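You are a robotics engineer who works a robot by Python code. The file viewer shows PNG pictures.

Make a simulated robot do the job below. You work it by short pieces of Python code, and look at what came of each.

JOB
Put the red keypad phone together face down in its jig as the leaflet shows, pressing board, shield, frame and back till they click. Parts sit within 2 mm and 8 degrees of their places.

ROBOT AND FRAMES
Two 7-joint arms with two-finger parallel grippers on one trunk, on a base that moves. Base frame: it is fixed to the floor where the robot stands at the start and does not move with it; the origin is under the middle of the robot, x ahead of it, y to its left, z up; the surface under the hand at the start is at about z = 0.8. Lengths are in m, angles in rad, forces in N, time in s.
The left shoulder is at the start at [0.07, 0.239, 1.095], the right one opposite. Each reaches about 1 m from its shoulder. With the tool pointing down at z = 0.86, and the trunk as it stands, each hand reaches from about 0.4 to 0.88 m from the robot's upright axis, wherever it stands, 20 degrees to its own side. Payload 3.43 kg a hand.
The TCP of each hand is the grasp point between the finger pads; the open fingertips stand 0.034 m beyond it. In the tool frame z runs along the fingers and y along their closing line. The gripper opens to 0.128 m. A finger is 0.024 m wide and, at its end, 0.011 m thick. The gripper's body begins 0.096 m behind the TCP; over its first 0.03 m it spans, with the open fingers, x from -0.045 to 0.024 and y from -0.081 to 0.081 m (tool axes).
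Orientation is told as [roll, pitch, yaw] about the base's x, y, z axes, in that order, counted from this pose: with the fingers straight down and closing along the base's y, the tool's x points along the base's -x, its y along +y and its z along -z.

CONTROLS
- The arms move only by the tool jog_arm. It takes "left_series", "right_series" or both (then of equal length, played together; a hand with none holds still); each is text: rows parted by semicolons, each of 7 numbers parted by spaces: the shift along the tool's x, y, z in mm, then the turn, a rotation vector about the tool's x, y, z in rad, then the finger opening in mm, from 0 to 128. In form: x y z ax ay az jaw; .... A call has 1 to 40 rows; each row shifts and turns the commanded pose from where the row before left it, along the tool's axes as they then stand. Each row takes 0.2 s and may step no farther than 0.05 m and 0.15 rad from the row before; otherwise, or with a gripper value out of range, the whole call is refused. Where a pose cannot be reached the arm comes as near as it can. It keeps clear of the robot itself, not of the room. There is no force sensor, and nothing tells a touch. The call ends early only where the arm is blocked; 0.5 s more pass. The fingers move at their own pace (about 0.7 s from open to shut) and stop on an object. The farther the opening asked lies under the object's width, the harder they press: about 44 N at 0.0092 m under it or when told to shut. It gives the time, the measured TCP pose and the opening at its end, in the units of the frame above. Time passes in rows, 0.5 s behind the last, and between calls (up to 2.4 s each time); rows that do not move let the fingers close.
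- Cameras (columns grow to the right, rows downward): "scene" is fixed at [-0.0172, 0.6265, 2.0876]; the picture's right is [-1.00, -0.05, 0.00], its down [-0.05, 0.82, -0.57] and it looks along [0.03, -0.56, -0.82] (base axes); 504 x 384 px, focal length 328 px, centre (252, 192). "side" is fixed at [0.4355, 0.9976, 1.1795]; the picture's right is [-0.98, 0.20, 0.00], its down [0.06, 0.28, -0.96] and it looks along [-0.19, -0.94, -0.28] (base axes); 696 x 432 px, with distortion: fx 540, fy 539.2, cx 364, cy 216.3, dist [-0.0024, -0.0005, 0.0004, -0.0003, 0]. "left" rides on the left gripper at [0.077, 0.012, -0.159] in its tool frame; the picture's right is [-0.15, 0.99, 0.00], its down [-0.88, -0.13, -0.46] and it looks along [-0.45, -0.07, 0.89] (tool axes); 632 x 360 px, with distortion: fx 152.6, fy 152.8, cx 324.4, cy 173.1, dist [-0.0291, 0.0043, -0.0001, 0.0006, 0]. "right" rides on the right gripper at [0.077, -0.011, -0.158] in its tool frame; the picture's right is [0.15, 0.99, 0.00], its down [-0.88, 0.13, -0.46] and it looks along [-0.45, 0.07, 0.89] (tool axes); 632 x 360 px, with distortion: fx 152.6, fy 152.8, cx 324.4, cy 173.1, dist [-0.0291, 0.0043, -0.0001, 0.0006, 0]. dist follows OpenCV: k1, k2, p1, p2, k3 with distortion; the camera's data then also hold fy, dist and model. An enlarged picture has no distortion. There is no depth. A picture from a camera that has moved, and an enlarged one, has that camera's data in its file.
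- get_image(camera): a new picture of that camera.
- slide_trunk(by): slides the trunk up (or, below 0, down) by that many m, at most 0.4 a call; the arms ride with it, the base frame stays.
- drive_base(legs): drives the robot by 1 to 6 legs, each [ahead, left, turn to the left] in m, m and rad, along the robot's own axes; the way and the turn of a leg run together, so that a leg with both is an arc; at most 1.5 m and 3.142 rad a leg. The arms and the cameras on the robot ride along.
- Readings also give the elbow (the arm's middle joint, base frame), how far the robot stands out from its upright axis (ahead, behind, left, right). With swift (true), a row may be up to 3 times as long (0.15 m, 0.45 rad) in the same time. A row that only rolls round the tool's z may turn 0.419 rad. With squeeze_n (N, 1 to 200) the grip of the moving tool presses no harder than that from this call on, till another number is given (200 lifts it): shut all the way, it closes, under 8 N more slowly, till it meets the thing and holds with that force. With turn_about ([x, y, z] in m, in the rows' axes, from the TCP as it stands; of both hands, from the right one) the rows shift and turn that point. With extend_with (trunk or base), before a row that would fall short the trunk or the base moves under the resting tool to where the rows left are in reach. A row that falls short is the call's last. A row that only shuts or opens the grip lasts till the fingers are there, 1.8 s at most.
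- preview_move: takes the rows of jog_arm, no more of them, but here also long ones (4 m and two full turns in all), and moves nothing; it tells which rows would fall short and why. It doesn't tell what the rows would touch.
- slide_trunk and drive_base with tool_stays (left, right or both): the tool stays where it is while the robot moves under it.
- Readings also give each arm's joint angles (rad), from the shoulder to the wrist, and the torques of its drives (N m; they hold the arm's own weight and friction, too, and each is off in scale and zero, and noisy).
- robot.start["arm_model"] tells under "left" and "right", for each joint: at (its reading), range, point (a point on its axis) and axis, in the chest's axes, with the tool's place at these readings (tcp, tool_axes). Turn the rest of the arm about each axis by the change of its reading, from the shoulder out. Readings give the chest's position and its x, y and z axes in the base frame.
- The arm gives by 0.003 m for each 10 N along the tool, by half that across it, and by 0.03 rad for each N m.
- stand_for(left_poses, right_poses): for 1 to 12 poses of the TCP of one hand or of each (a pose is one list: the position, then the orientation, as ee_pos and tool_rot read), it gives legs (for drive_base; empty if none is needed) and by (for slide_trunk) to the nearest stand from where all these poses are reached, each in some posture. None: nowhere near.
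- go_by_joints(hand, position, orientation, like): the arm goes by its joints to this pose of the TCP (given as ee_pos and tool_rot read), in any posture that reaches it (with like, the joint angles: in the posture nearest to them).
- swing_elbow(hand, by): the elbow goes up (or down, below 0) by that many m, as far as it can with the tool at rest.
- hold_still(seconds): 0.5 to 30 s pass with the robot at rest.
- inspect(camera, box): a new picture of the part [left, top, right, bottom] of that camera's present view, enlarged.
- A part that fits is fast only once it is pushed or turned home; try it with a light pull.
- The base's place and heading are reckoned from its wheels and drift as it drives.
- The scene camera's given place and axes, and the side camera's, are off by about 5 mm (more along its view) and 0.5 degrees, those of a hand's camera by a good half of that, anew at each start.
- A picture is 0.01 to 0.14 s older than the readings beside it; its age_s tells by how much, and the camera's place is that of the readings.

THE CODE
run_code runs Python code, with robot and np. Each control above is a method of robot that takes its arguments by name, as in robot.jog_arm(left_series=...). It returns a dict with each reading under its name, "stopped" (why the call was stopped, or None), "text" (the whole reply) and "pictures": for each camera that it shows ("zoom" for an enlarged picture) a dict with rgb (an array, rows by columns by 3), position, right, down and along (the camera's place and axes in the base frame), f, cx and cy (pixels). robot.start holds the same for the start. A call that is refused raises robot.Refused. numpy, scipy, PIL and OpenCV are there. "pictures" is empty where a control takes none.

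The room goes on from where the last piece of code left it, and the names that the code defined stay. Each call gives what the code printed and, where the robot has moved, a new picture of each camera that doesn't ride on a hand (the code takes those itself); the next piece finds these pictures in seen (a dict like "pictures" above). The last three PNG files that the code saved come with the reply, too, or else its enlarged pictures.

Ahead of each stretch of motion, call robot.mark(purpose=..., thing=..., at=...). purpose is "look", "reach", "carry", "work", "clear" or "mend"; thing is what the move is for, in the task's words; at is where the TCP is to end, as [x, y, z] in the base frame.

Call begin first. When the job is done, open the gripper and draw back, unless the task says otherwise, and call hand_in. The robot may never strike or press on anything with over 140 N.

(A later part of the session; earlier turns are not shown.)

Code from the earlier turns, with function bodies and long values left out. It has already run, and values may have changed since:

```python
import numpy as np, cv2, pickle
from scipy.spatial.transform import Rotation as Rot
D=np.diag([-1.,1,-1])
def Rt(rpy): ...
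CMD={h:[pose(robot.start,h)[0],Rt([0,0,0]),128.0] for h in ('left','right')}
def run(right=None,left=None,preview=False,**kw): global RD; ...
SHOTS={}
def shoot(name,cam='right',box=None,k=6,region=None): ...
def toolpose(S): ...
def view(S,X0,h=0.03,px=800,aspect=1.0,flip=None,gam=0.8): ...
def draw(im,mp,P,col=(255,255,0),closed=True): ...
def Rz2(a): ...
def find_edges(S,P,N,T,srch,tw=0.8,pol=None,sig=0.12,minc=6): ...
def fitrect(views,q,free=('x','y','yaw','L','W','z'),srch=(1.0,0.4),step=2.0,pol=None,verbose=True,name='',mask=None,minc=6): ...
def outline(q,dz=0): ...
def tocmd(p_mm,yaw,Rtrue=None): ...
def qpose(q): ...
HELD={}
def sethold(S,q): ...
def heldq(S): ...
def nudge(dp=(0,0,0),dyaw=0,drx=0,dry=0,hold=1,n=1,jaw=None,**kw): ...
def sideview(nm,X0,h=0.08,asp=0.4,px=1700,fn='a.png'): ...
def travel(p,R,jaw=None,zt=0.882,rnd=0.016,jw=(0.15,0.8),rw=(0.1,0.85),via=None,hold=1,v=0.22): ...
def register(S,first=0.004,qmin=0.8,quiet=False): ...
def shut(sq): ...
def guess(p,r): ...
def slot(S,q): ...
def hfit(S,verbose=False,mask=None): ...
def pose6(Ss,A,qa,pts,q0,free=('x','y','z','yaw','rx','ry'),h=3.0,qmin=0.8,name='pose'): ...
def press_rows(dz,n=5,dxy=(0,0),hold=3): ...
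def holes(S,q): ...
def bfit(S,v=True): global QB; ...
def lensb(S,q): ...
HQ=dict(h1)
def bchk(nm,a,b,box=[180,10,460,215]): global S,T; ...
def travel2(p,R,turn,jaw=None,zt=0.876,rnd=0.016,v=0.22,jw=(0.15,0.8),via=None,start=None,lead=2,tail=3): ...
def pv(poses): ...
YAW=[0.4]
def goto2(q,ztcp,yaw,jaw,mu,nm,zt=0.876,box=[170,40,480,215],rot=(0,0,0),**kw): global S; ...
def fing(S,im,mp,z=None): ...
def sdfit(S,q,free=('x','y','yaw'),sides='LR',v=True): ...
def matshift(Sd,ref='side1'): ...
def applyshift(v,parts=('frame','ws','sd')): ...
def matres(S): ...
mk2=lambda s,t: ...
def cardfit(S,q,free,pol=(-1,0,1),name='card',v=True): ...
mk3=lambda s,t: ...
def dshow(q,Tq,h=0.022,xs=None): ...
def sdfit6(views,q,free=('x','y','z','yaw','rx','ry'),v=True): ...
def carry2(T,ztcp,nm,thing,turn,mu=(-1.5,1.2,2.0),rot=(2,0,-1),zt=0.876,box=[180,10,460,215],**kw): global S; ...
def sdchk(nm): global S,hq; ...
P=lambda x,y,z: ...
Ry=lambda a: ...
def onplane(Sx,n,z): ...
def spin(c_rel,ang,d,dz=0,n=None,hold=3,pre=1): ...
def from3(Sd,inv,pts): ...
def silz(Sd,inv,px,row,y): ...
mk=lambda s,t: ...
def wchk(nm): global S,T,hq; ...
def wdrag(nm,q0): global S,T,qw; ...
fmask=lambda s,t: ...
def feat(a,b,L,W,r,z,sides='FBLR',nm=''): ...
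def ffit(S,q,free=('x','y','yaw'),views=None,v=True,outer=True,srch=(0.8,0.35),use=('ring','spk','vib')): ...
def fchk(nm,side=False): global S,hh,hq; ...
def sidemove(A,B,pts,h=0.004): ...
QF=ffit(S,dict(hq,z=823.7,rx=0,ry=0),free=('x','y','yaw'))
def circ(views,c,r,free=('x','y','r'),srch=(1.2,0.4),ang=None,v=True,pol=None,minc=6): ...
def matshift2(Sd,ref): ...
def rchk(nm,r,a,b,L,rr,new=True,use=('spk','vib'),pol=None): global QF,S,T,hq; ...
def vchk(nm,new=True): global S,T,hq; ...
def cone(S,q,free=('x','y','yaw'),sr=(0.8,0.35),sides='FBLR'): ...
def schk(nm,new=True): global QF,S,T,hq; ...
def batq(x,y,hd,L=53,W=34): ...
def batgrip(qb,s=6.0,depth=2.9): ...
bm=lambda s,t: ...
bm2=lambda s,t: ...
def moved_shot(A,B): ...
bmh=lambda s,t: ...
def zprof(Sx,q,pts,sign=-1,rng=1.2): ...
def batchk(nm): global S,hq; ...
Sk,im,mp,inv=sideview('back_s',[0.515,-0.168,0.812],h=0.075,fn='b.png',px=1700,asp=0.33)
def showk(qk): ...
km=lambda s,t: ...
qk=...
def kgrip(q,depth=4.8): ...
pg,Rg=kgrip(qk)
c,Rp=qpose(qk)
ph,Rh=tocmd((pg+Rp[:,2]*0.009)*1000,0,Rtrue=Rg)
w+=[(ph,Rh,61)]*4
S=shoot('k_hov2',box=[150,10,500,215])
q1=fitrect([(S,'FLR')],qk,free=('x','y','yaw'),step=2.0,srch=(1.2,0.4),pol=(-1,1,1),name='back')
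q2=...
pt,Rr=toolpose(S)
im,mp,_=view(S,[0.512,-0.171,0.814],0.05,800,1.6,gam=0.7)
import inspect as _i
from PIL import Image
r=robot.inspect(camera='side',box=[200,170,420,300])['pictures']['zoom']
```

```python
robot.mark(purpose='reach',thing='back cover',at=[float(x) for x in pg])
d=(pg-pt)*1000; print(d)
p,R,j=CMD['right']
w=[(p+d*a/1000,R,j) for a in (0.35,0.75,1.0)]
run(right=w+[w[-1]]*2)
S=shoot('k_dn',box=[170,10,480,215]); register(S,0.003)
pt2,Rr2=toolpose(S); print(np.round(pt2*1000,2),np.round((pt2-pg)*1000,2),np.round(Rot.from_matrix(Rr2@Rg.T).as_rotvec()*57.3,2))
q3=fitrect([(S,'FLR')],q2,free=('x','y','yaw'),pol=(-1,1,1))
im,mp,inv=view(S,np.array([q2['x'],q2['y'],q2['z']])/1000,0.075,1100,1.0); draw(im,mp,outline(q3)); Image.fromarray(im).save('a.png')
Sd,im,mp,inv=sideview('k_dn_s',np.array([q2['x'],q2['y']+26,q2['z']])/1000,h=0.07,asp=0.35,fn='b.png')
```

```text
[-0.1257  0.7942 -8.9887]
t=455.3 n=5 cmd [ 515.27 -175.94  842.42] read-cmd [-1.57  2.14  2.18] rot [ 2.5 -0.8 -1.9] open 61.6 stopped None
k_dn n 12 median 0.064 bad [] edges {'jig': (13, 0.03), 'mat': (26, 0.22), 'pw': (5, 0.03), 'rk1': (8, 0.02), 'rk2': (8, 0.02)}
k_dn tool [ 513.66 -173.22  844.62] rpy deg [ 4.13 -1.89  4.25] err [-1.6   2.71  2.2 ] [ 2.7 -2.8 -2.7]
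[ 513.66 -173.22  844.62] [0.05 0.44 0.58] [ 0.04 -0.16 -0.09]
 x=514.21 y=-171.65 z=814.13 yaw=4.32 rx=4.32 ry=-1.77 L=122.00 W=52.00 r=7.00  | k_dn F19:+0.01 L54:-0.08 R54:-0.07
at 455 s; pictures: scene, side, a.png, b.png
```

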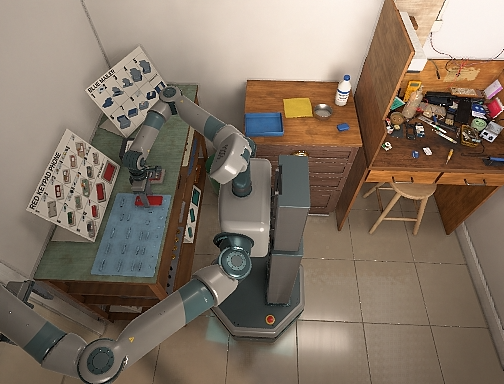

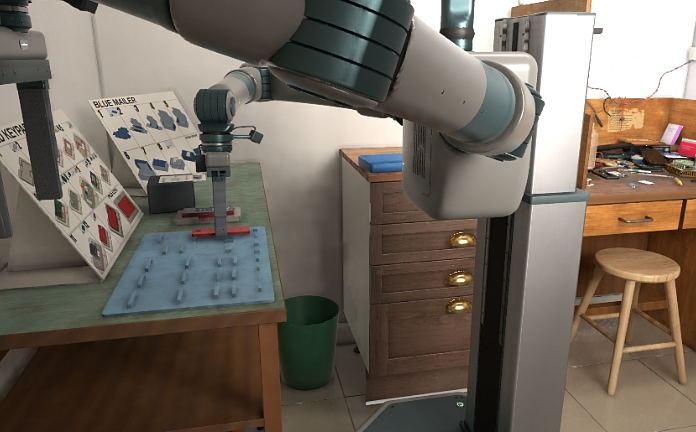

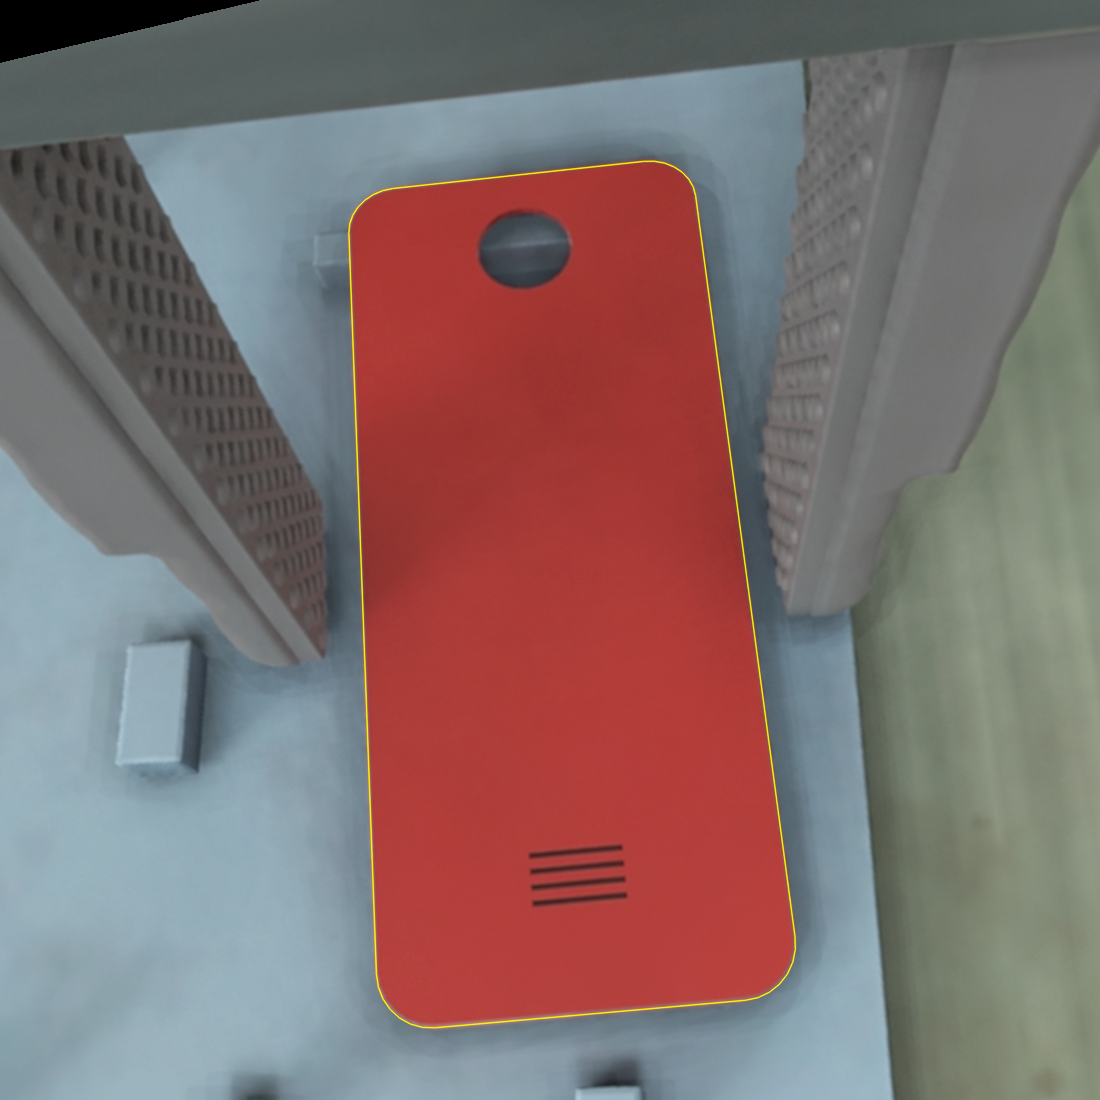

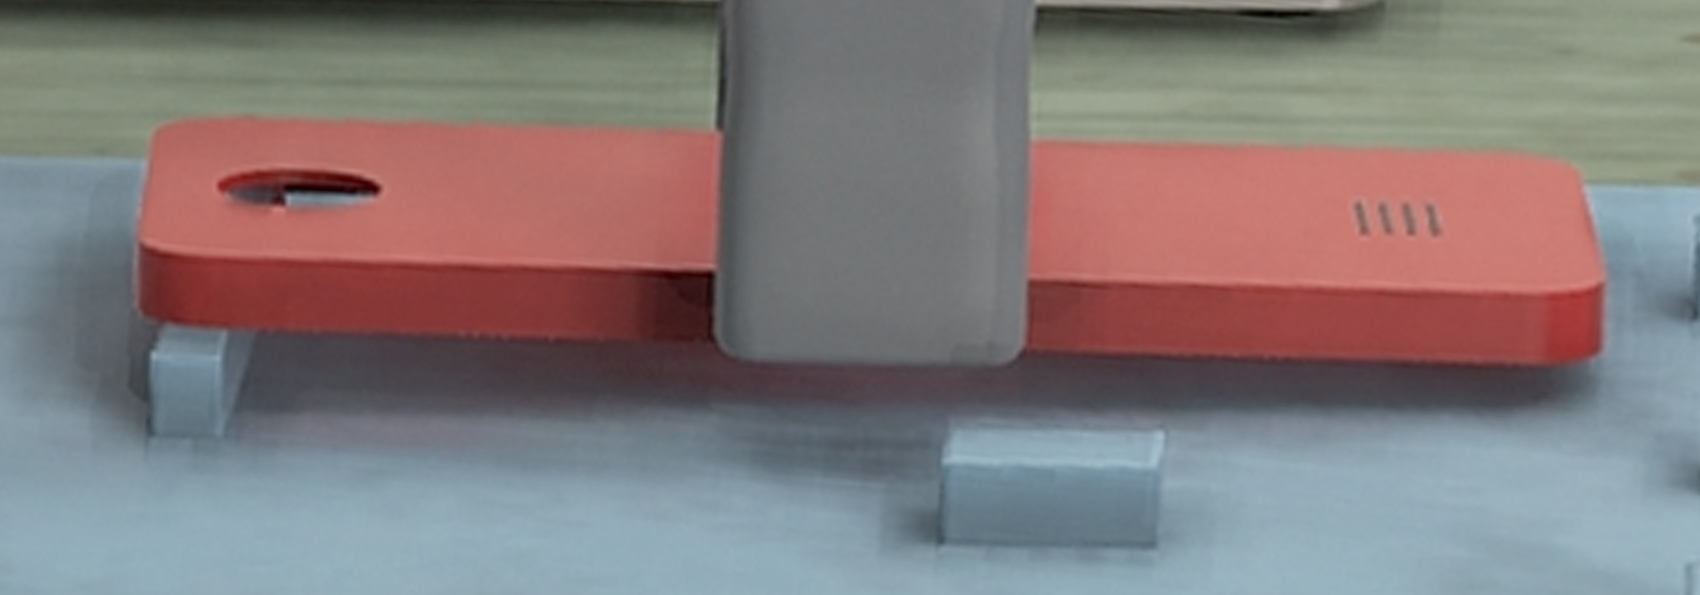

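```python
shut(30)
S=shoot('k_grip',box=[170,10,480,215]); register(S,0.003)
q4=fitrect([(S,'FLR')],q3,free=('x','y','yaw'),pol=(-1,1,1),srch=(1.2,0.4),mask=lambda s,t: True)
q4b=fitrect([(S,'FLR')],q4,free=('x','y','yaw','z','ry'),pol=(-1,1,1))
sethold(S,q4)
im,mp,inv=view(S,np.array([q2['x'],q2['y'],q2['z']])/1000,0.075,1100,1.0); draw(im,mp,outline(q4)); Image.fromarray(im).save('a.png')
Sd,im,mp,inv=sideview('k_grip_s',np.array([q2['x'],q2['y']+26,q2['z']])/1000,h=0.07,asp=0.35,fn='b.png')
```

```text
t=455.8 n=1 cmd [ 515.27 -175.94  842.42] read-cmd [-1.67  2.34  2.48] rot [ 0.4  1.1 -1. ] open 50.9 stopped None
k_grip n 12 median 0.060 bad [] edges {'jig': (13, 0.01), 'mat': (19, 0.17), 'pw': (5, 0.03), 'rk1': (7, 0.01), 'rk2': (8, 0.03)}
k_grip tool [ 513.58 -173.35  844.95] rpy deg [ 4.11 -1.83  4.26] err [-1.68  2.59  2.53] [ 2.2 -1.8 -2.5]
 x=514.25 y=-171.15 z=814.13 yaw=4.51 rx=4.32 ry=-1.77 L=122.00 W=52.00 r=7.00  | k_grip F19:+0.03 L53:+0.00 R50:+0.01
 x=514.45 y=-171.14 z=814.17 yaw=4.55 rx=4.32 ry=-1.47 L=122.00 W=52.00 r=7.00  | k_grip F19:+0.02 L53:-0.00 R50:+0.00
in hand [ 0.16 -0.07 30.9 ] [0.22 0.09 0.24]
at 456 s; pictures: scene, side, a.png, b.png
```

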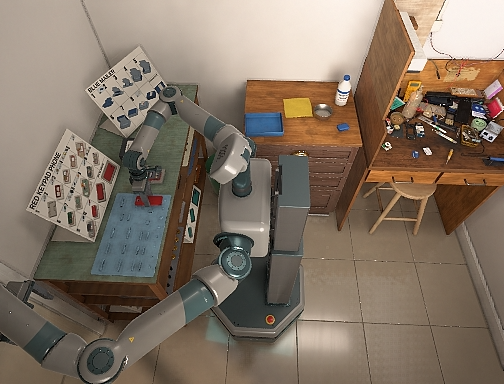

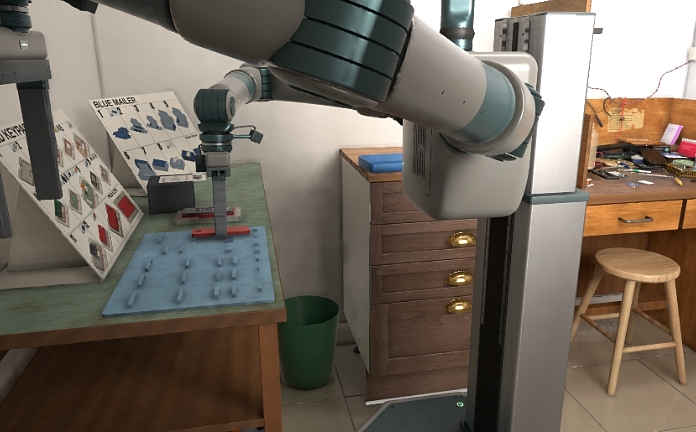

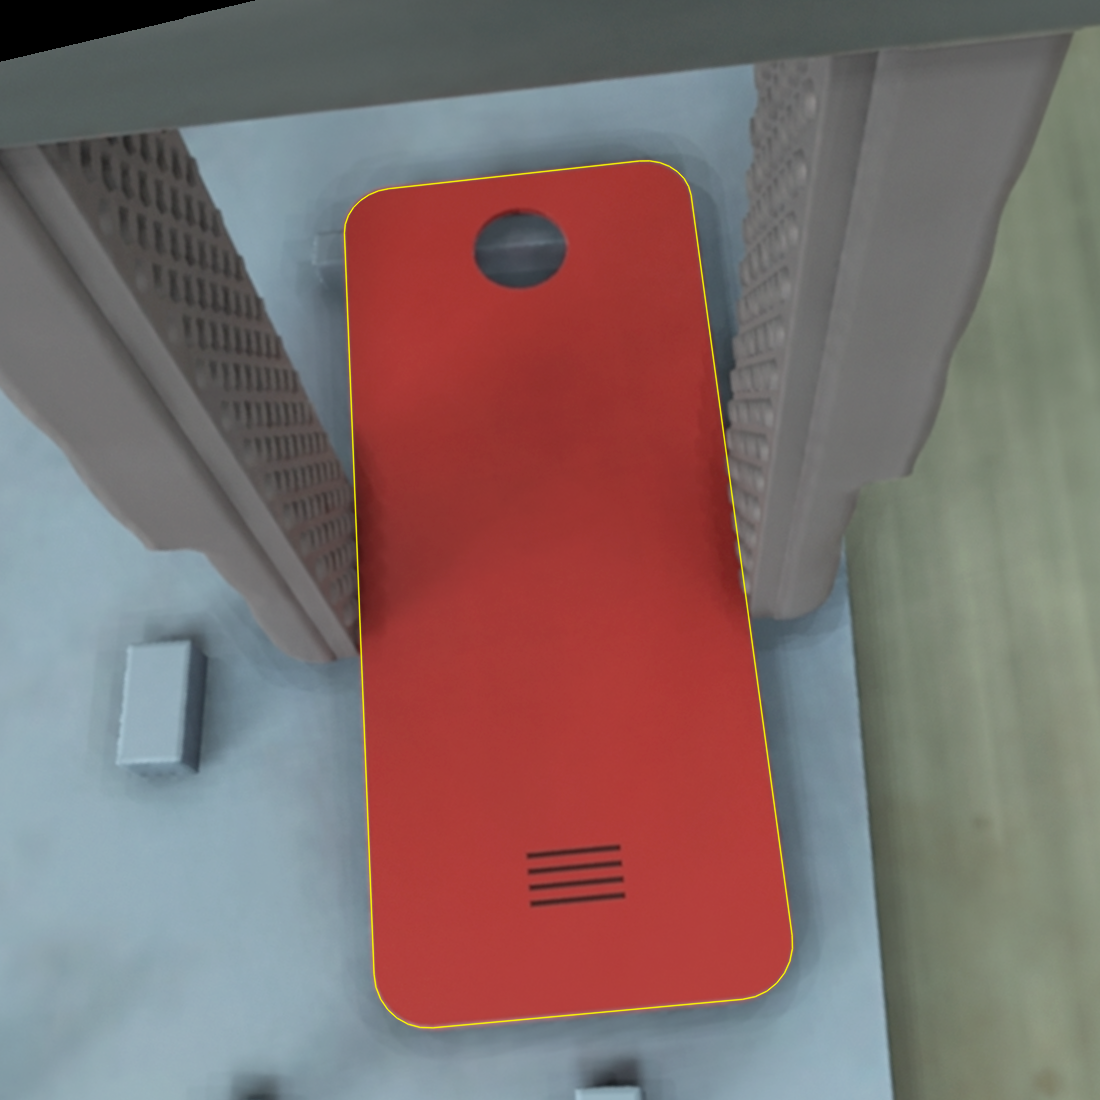

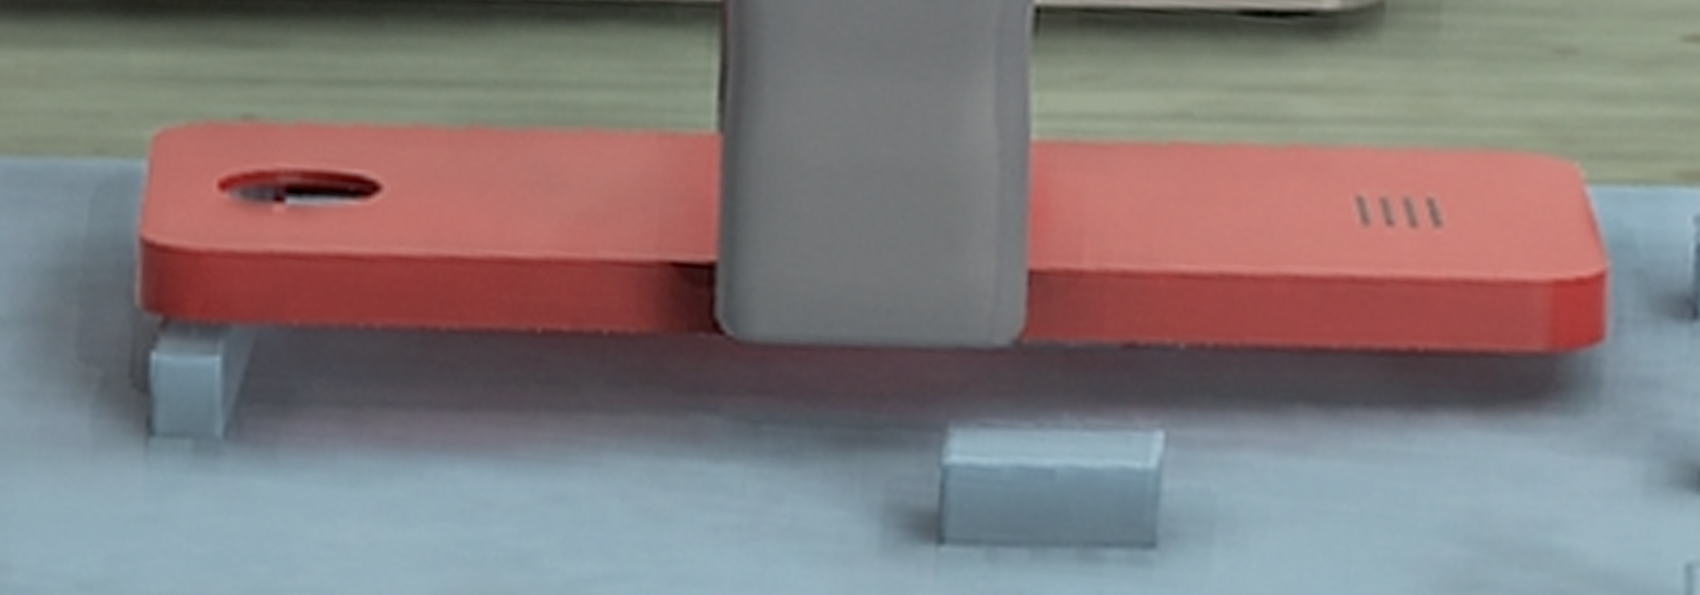

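```python
A=SHOTS['k_dn_s']; B=SHOTS['k_grip_s']
import numpy as np
def edgez(Sx,q,side,aa,dz=0,pol=None,sr=1.5):
    """offset (mm, upward) of a long edge of q as the side camera sees it"""
    c,Rp=qpose(q); b=q['W']/2*(1 if side=='L' else -1)
    Pp=np.array([c+Rp@np.array([a,b,dz])/1000 for a in aa]); N=np.tile(Rp[:,2],(len(aa),1)); T=np.tile(Rp[:,0],(len(aa),1))
    d,ok,_=find_edges(Sx,Pp,N,T,sr,2.0,pol,minc=3)
    return np.where(ok,d,np.nan)
aa=np.array([-50,-42,-34,-26,-18,18,26,34,42,50.])
for nm,Sx,q in (('before',A,q3),('after',B,q3)):
    print(nm)
    print(' Ltop',np.round(edgez(Sx,q,'L',aa),2))
    print(' Lbot',np.round(edgez(Sx,q,'L',aa,-6),2))
    print(' Rtop',np.round(edgez(Sx,q,'R',aa),2))
Sb=SHOTS['b_rel']
qf=ffit(Sb,QF,use=())
qf2=ffit(Sb,QF)
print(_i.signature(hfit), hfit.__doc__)
```

```text
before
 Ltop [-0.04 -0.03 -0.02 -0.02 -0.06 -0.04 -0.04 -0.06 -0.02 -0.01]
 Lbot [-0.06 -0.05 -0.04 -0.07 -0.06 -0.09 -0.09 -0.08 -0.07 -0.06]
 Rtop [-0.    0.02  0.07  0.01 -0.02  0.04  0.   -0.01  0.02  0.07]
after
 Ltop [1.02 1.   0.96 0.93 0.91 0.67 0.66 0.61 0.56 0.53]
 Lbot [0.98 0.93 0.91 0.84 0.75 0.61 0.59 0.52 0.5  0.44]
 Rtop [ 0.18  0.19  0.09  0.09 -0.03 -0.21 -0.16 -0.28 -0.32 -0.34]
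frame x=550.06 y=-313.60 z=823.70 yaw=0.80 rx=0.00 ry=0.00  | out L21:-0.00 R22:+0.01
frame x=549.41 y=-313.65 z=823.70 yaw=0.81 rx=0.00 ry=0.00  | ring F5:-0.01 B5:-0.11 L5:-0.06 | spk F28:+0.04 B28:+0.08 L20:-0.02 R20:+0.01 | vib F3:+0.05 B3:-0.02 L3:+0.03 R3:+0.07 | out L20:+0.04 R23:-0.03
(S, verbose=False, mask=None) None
at 456 s; pictures: none, as the robot has not moved
```

```python
q5=dict(q4); q5.update(z=814.63,rx=5.27,ry=-1.48)
q5=fitrect([(S,'FLR')],q5,free=('x','y','yaw'),pol=(-1,1,1))
print(' Ltop',np.round(edgez(B,q5,'L',aa),2)); print(' Rtop',np.round(edgez(B,q5,'R',aa),2))
q5b=fitrect([(S,'FLR')],q5,free=('x','y','yaw','z','ry','rx'),pol=(-1,1,1))
q5c=fitrect([(S,'FBLR')],q5,free=('x','y','yaw','z','ry','rx'),pol=(-1,1,1))
sethold(S,q5)
print([k for k in SHOTS][-25:])
for nm in ['b_rel']:
    Sx=SHOTS[nm]
    im,mp,inv=view(Sx,np.array([550,-313.7,823.7])/1000,0.075,1500,1.0); draw(im,mp,outline(qf2)); draw(im,mp,outline(HQ),(0,255,255)); Image.fromarray(im).save('a.png')
Sd,im,mp,inv=sideview('ph_s',np.array([550,-313.7+24,821])/1000,h=0.07,asp=0.3,fn='b.png')
```

```text
x=514.11 y=-171.31 z=814.63 yaw=4.54 rx=5.27 ry=-1.48 L=122.00 W=52.00 r=7.00  | k_grip F19:-0.00 L53:-0.05 R49:-0.10
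 Ltop [-0.1  -0.08 -0.06 -0.04 -0.01 -0.04  0.01 -0.    0.    0.02]
 Rtop [-0.09 -0.03 -0.05 -0.03 -0.1  -0.06  0.05 -0.02  0.    0.01]
 x=514.53 y=-171.17 z=814.08 yaw=4.55 rx=5.05 ry=-1.46 L=122.00 W=52.00 r=7.00  | k_grip F19:-0.00 L54:-0.00 R50:-0.00
 x=514.42 y=-171.18 z=814.12 yaw=4.53 rx=5.05 ry=-1.57 L=122.00 W=52.00 r=7.00  | k_grip F19:+0.00 B19:-0.00 L53:-0.00 R50:-0.00
in hand [ 0.29 -0.18 30.39] [1.17 0.37 0.25]
['v_a0', 'v_a1', 'v_grip', 'v_h1', 'v_h2', 'v_rel', 'v_s3', 's_h2', 's_h3', 's_h4', 'bat_s', 'b_s', 'b_a2', 'b_up', 'b_s1', 'b_h2', 'b_h3', 'b_s2', 'b_s3', 'back_s', 'k_hov2', 'b_s4', 'k_dn', 'k_dn_s', 'k_grip_s']
at 456 s; pictures: a.png, b.png
```

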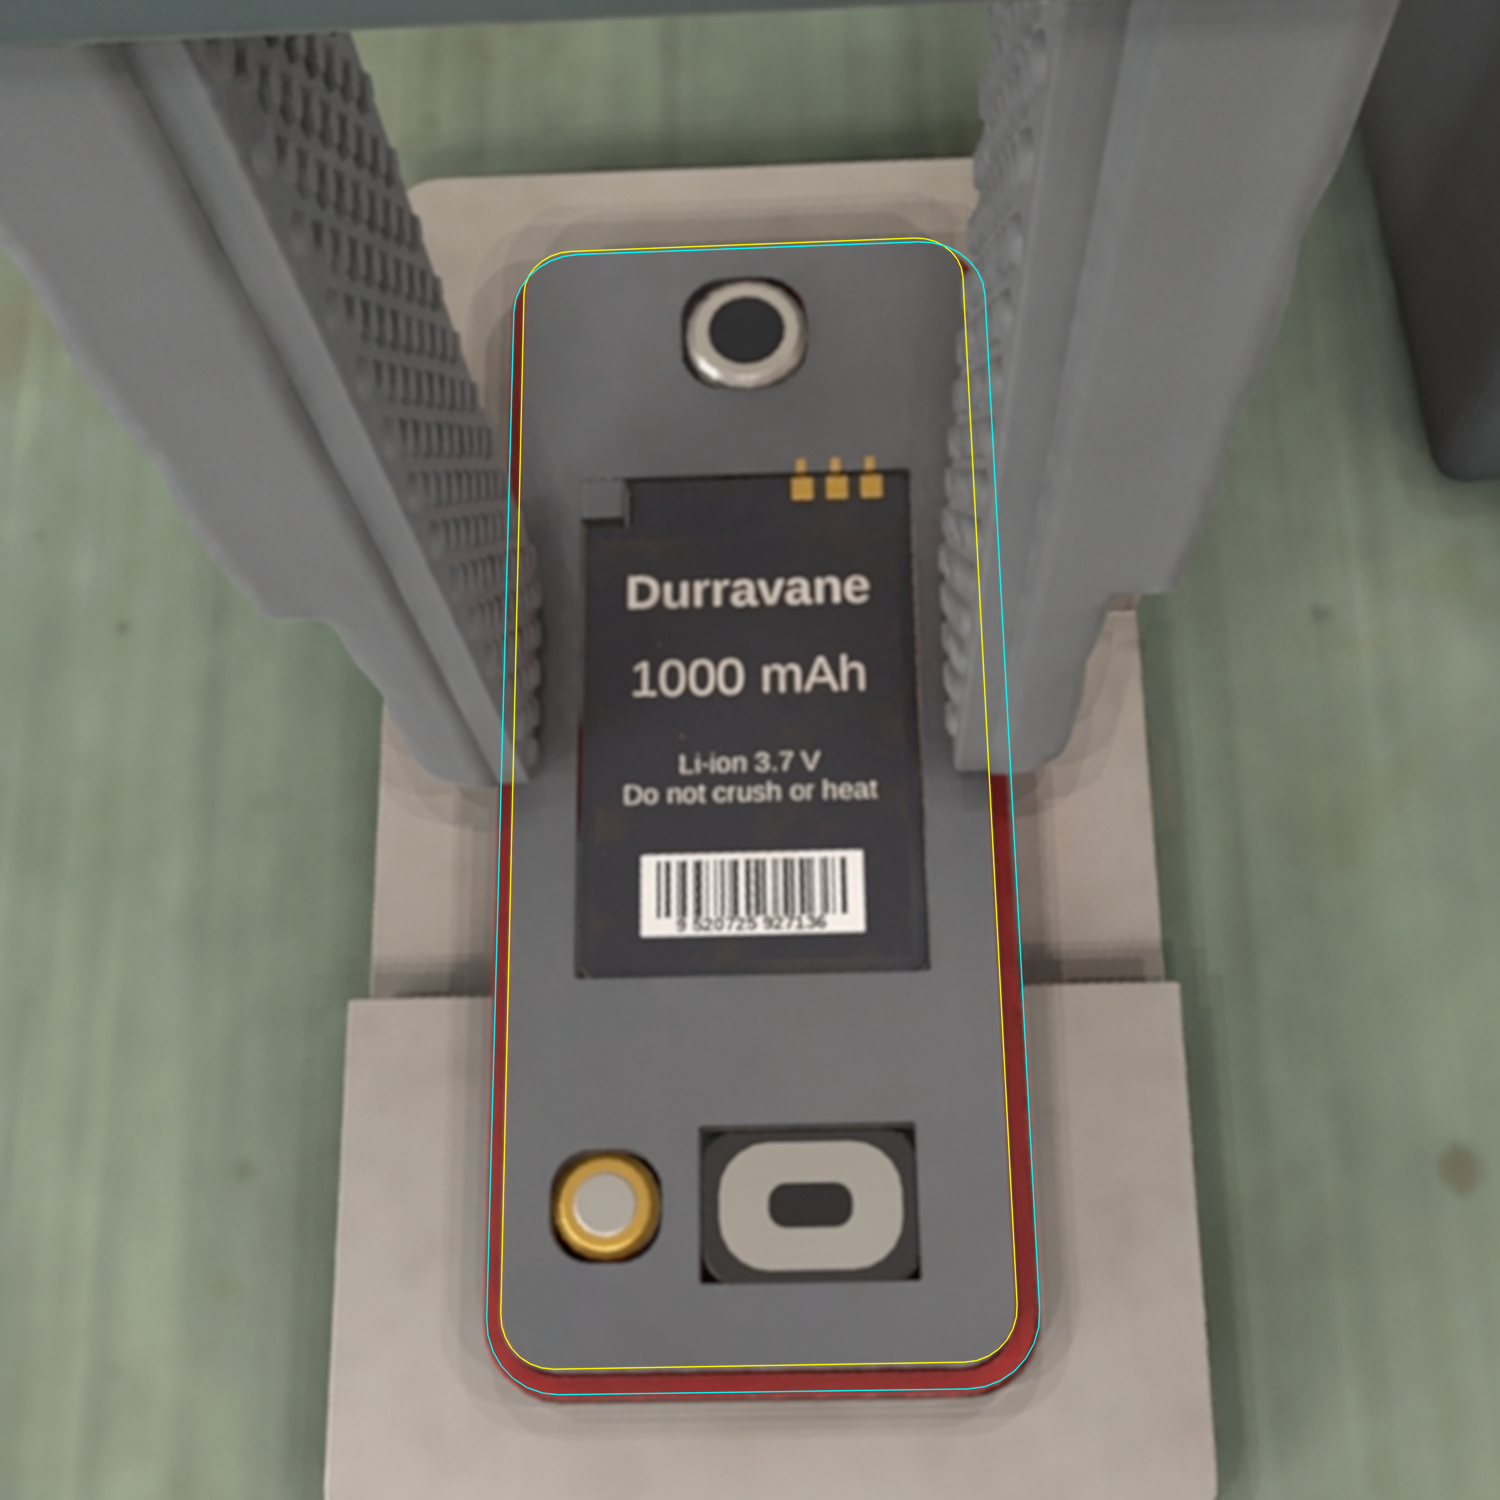

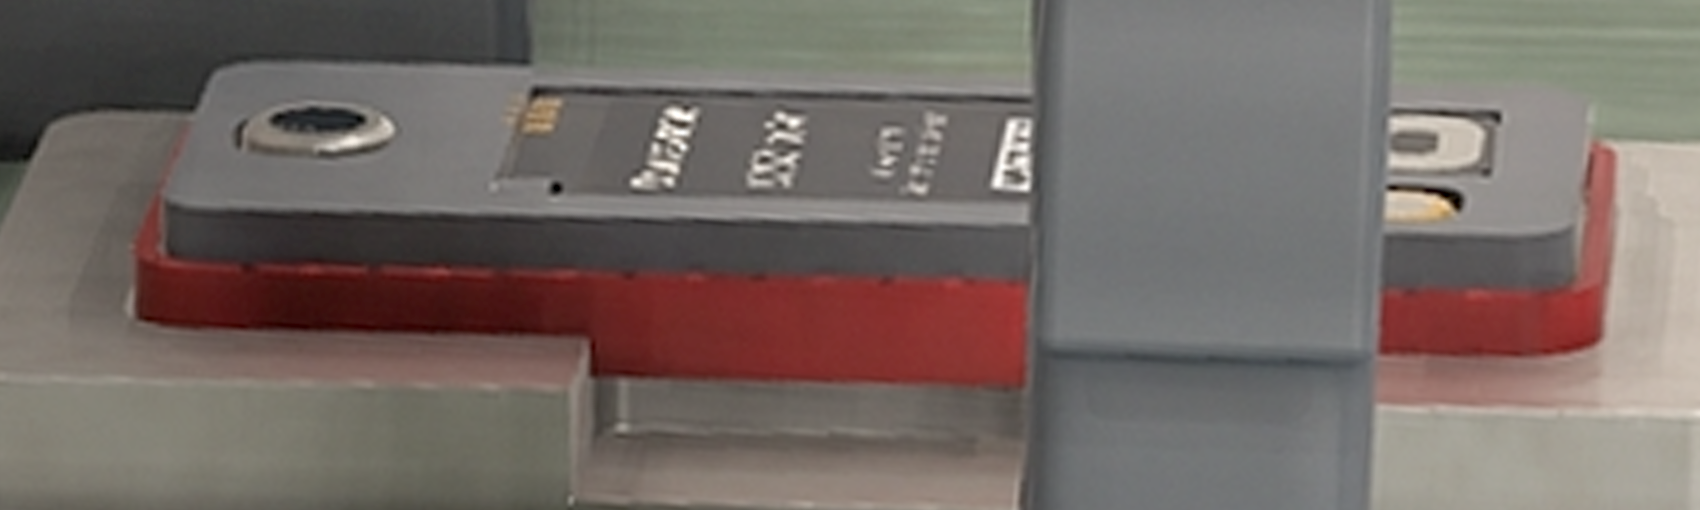

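```python
qh=fitrect([(Sb,'BLR')],HQ,free=('x','y','yaw'),pol=None,srch=(0.8,0.3),mask=lambda s,t: s=='B' or t<-0.0)
QF.update(x=qf2['x'],y=qf2['y'],yaw=qf2['yaw'])
T=dict(x=549.4,y=-313.72,yaw=0.78)
def cover_cmd(T,ztop):
    R=Rz2(np.radians(T['yaw']))@HELD['R'].T
    p=np.array([T['x'],T['y'],ztop])-R@HELD['c']*1000
    return tocmd(p,0,Rtrue=R),p
guess((-2.1,2.1,1.5),(0,0,-2))
(p,R),ptrue=cover_cmd(T,833.8); print(ptrue, np.round(p*1000,2))
w=travel(p+[0,0,0.003],R,zt=0.880,hold=1)
for a in w: print(np.round(a[0]*1000,1),np.round(Rot.from_matrix(a[1]@D).as_euler('xyz',degrees=True),2),a[2])
```

```text
L=122.00 W=52.00 r=7.00 x=549.45 y=-313.85 z=818.85 rx=0.00 ry=0.00 yaw=0.75  | b_rel B8:-0.00 L16:+0.00 R17:+0.01
[ 549.4858 -312.9156  864.1828] [ 551.59 -315.02  862.68]
[ 516.8 -182.   873.5] [ 3.36 -1.56  3.96] 0.0
[ 525.6 -215.5  880. ] [ 1.92 -1.18  2.9 ] 0.0
[ 536.  -255.5  880. ] [ 0.46 -0.8   1.84] 0.0
[ 545.2 -290.5  879.6] [-0.82 -0.47  0.9 ] 0.0
[ 550.2 -309.8  873.1] [-1.17 -0.38  0.65] 0.0
[ 551.6 -315.   865.7] [-1.17 -0.38  0.65] 0.0
[ 551.6 -315.   865.7] [-1.17 -0.38  0.65] 0.0
at 456 s; pictures: none, as the robot has not moved
```

```python
robot.mark(purpose='carry',thing='back cover',at=[0.5494,-0.3129,0.8555])
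p0,R0,j0=CMD['right']
w=[(p0+np.array([0,-0.4,9])/1000,R0,0)]+w+[(p,R,0)]*4
run(right=w); YAW[0]=0.65
S=shoot('k_h1',box=[170,10,480,215]); register(S,0.003)
qc=heldq(S); print({k:round(v,2) for k,v in qc.items() if k!='Rm'})
qc1=fitrect([(S,'FLR')],qc,free=('x','y','yaw'),pol=None)
im,mp,inv=view(S,np.array([qc['x'],qc['y'],qc['z']])/1000,0.075,1300,1.0); draw(im,mp,outline(qc1)); Image.fromarray(im).save('a.png')
Sd,im,mp,inv=sideview('k_s1',np.array([550,-313.7+24,825])/1000,h=0.07,asp=0.3,fn='b.png')
print(' Ltop',np.round(edgez(Sd,qc1,'L',aa),2)); print(' Lbot',np.round(edgez(Sd,qc1,'L',aa,-6),2)); print(' Rtop',np.round(edgez(Sd,qc1,'R',aa),2))
```

```text
t=458.3 n=12 cmd [ 551.59 -315.02  862.68] read-cmd [-2.69  3.62  1.32] rot [-3.6  0.6 -1.4] open 51.0 stopped None
k_h1 n 24 median 0.048 bad [] edges {'jig': (22, 0.04), 'mat': (3, 0.36), 'rd1': (8, 0.2), 'rd2': (2, 0.23), 'rb': (2, 0.22)}
k_h1 tool [ 549.52 -312.32  864.31] rpy deg [-1.15 -0.58  0.65] err [-2.07  2.69  1.63] [ 0.4 -3.6 -0.1]
{'x': np.float64(549.54), 'y': np.float64(-313.11), 'z': np.float64(833.93), 'yaw': np.float64(0.89), 'rx': np.float64(0.02), 'ry': np.float64(-0.2), 'L': 122, 'W': 52, 'r': 7}
 x=549.70 y=-313.13 z=833.93 yaw=0.85 rx=0.02 ry=-0.20 L=122.00 W=52.00 r=7.00  | k_h1 F19:-0.01 L54:-0.05 R44:-0.11
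 Ltop [ 0.01  0.02  0.01 -0.01  0.03 -0.01 -0.06 -0.04 -0.04 -0.03]
 Lbot [-0.01  0.08 -0.06 -0.02 -0.3  -0.87   nan -0.08 -0.09 -0.07]
 Rtop [-0.04 -0.    0.03  0.04 -0.01 -0.09 -0.1  -0.   -0.02  0.  ]
at 458 s; pictures: scene, side, a.png, b.png
```

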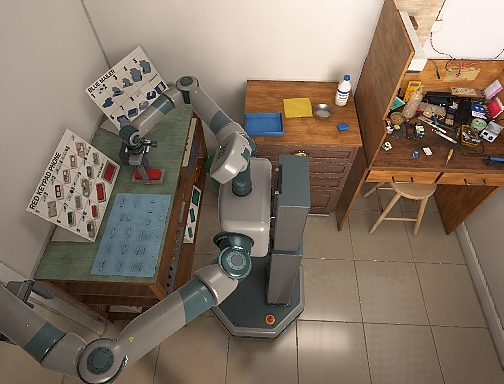

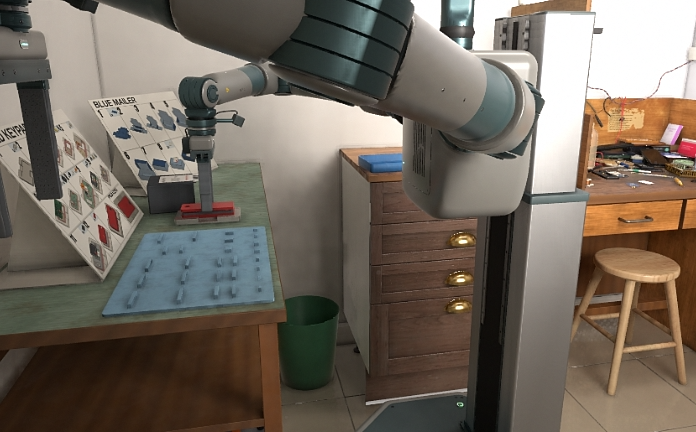

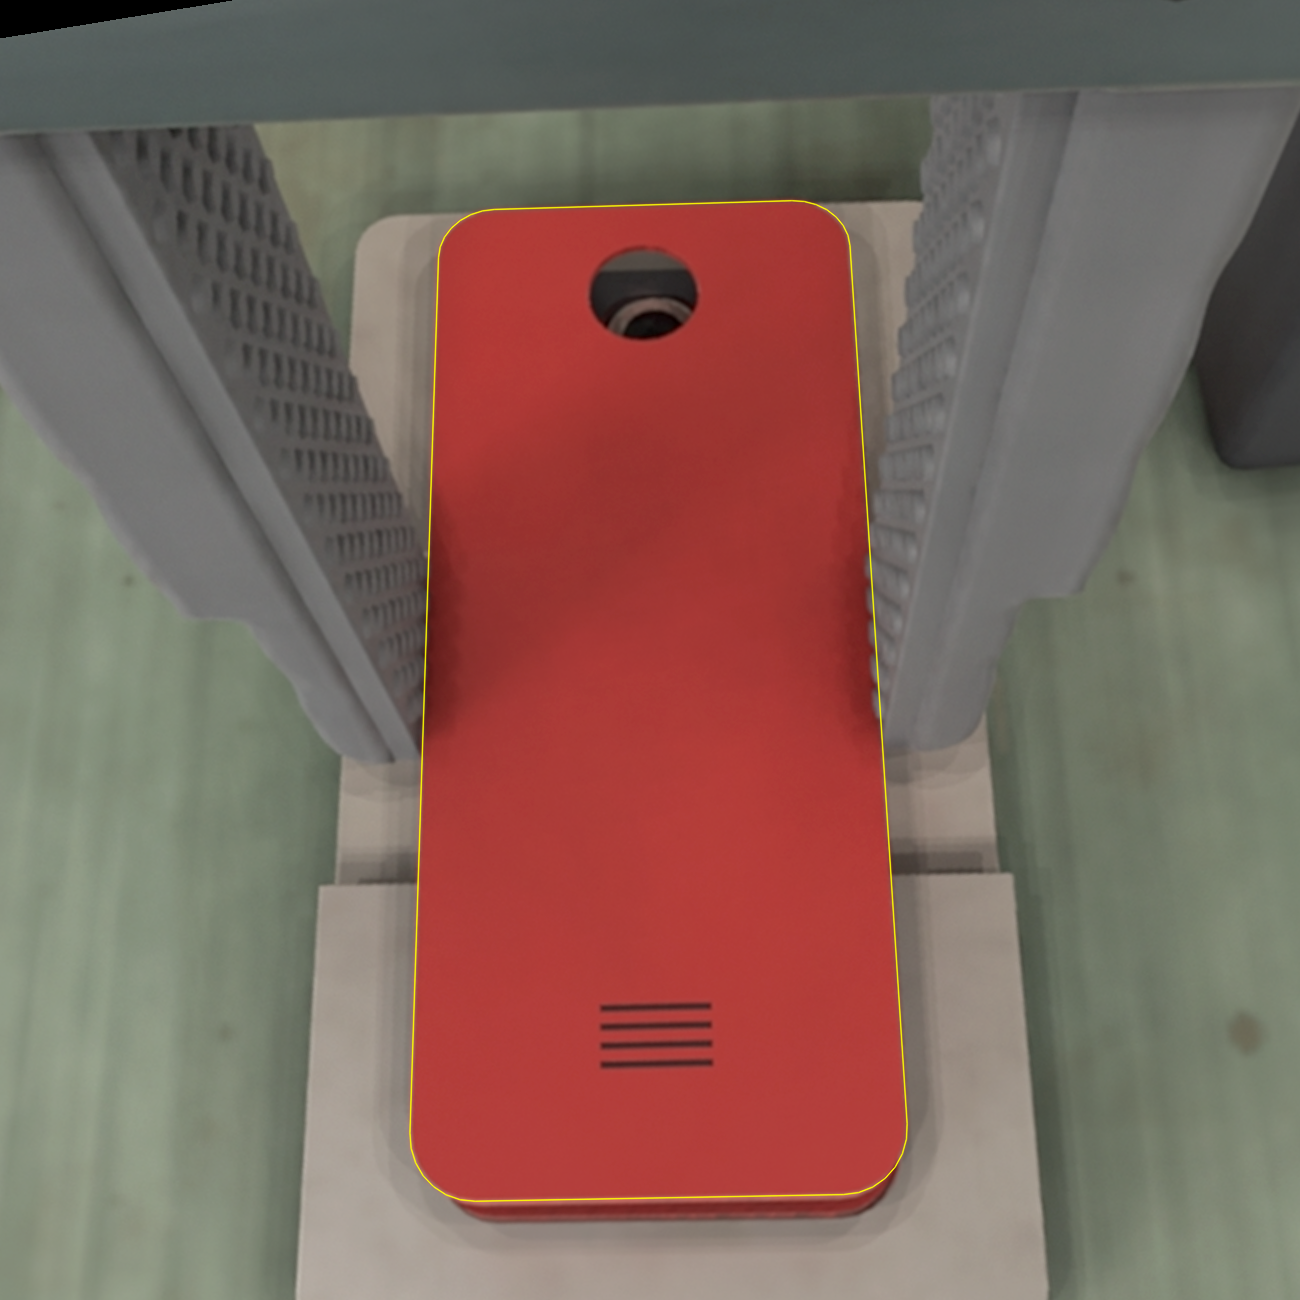

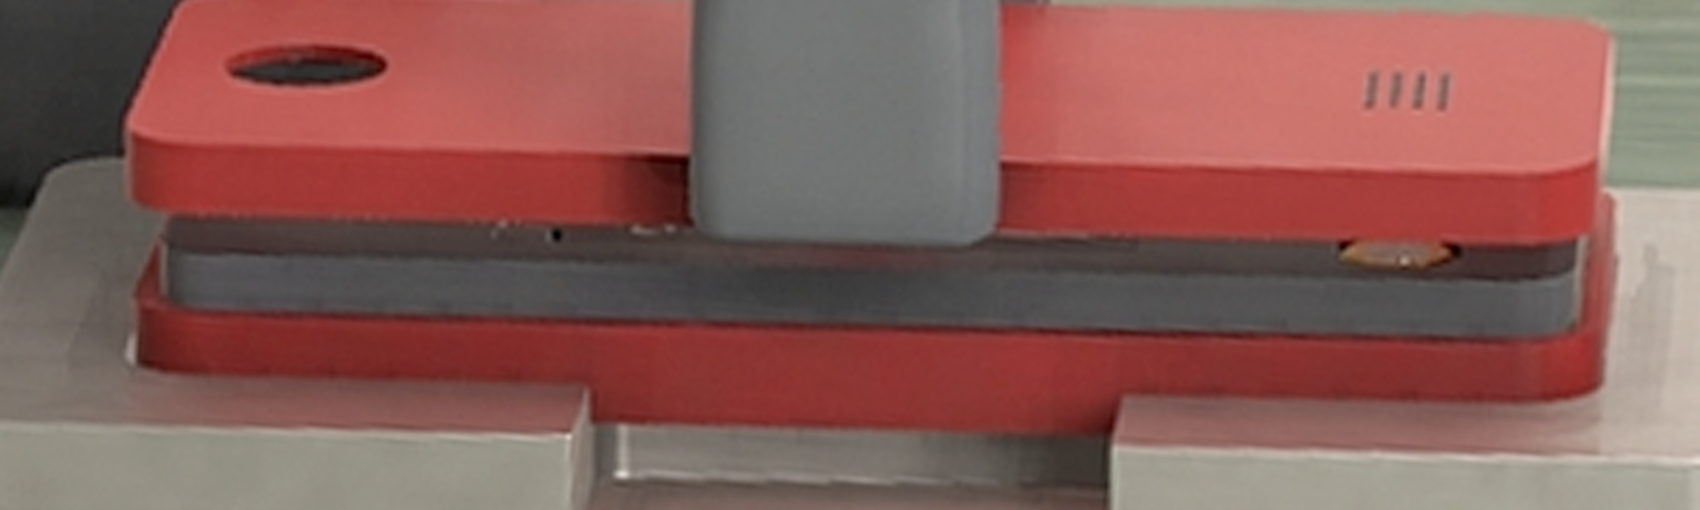

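```python
sethold(S,qc1)
nudge((-0.25,-0.55,-3.0),dyaw=-0.04,dry=0.1,n=2,hold=3)
def klook(nm,sn):
    global S,qc,qc1,Sd
    S=shoot(nm,box=[170,10,480,215]); register(S,0.003)
    qc=heldq(S); print('held',{k:round(float(v),2) for k,v in qc.items() if k!='Rm'})
    qc1=fitrect([(S,'FLR')],qc,free=('x','y','yaw'),pol=None,srch=(0.6,0.3))
    im,mp,inv=view(S,np.array([qc['x'],qc['y'],qc['z']])/1000,0.075,1300,1.0); draw(im,mp,outline(qc1)); Image.fromarray(im).save('a.png')
    Sd,im,mp,inv=sideview(sn,np.array([550,-313.7+24,823])/1000,h=0.07,asp=0.3,fn='b.png')
    print(' Ltop',np.round(edgez(Sd,qc1,'L',aa),2)); print(' Lbot',np.round(edgez(Sd,qc1,'L',aa,-6,sr=0.6),2)); print(' Rtop',np.round(edgez(Sd,qc1,'R',aa),2))
klook('k_h2','k_s2')
```

```text
in hand [ 0.13 -0.2  30.39] [1.17 0.37 0.21]
t=459.4 n=5 cmd [ 551.34 -315.57  859.68] read-cmd [-2.14  3.67  1.32] rot [-3.6 -1.2 -0.7] open 51.0 stopped None
k_h2 n 23 median 0.039 bad [] edges {'jig': (31, 0.05), 'rd1': (8, 0.24), 'rd2': (2, 0.31), 'mat': (4, 0.36)}
k_h2 tool [ 548.35 -312.24  861.65] rpy deg [-1.15 -0.56  0.66] err [-2.98  3.33  1.97] [ 0.4 -4.9  0.8]
held {'x': 548.53, 'y': -313.05, 'z': 831.26, 'yaw': 0.86, 'rx': 0.02, 'ry': -0.18, 'L': 122.0, 'W': 52.0, 'r': 7.0}
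 x=548.34 y=-313.05 z=831.26 yaw=0.87 rx=0.02 ry=-0.18 L=122.00 W=52.00 r=7.00  | k_h2 F19:+0.00 L54:-0.05 R45:-0.10
 Ltop [ 0.04  0.01 -0.    0.05  0.03  0.03  0.01  0.06  0.03  0.05]
 Lbot [ 0.05  0.03  0.03 -0.01  0.   -0.06 -0.06 -0.01 -0.02 -0.02]
 Rtop [-0.01  0.02  0.03  0.03  0.1  -0.01 -0.02  0.07  0.05  0.09]
at 459 s; pictures: scene, side, a.png, b.png
```

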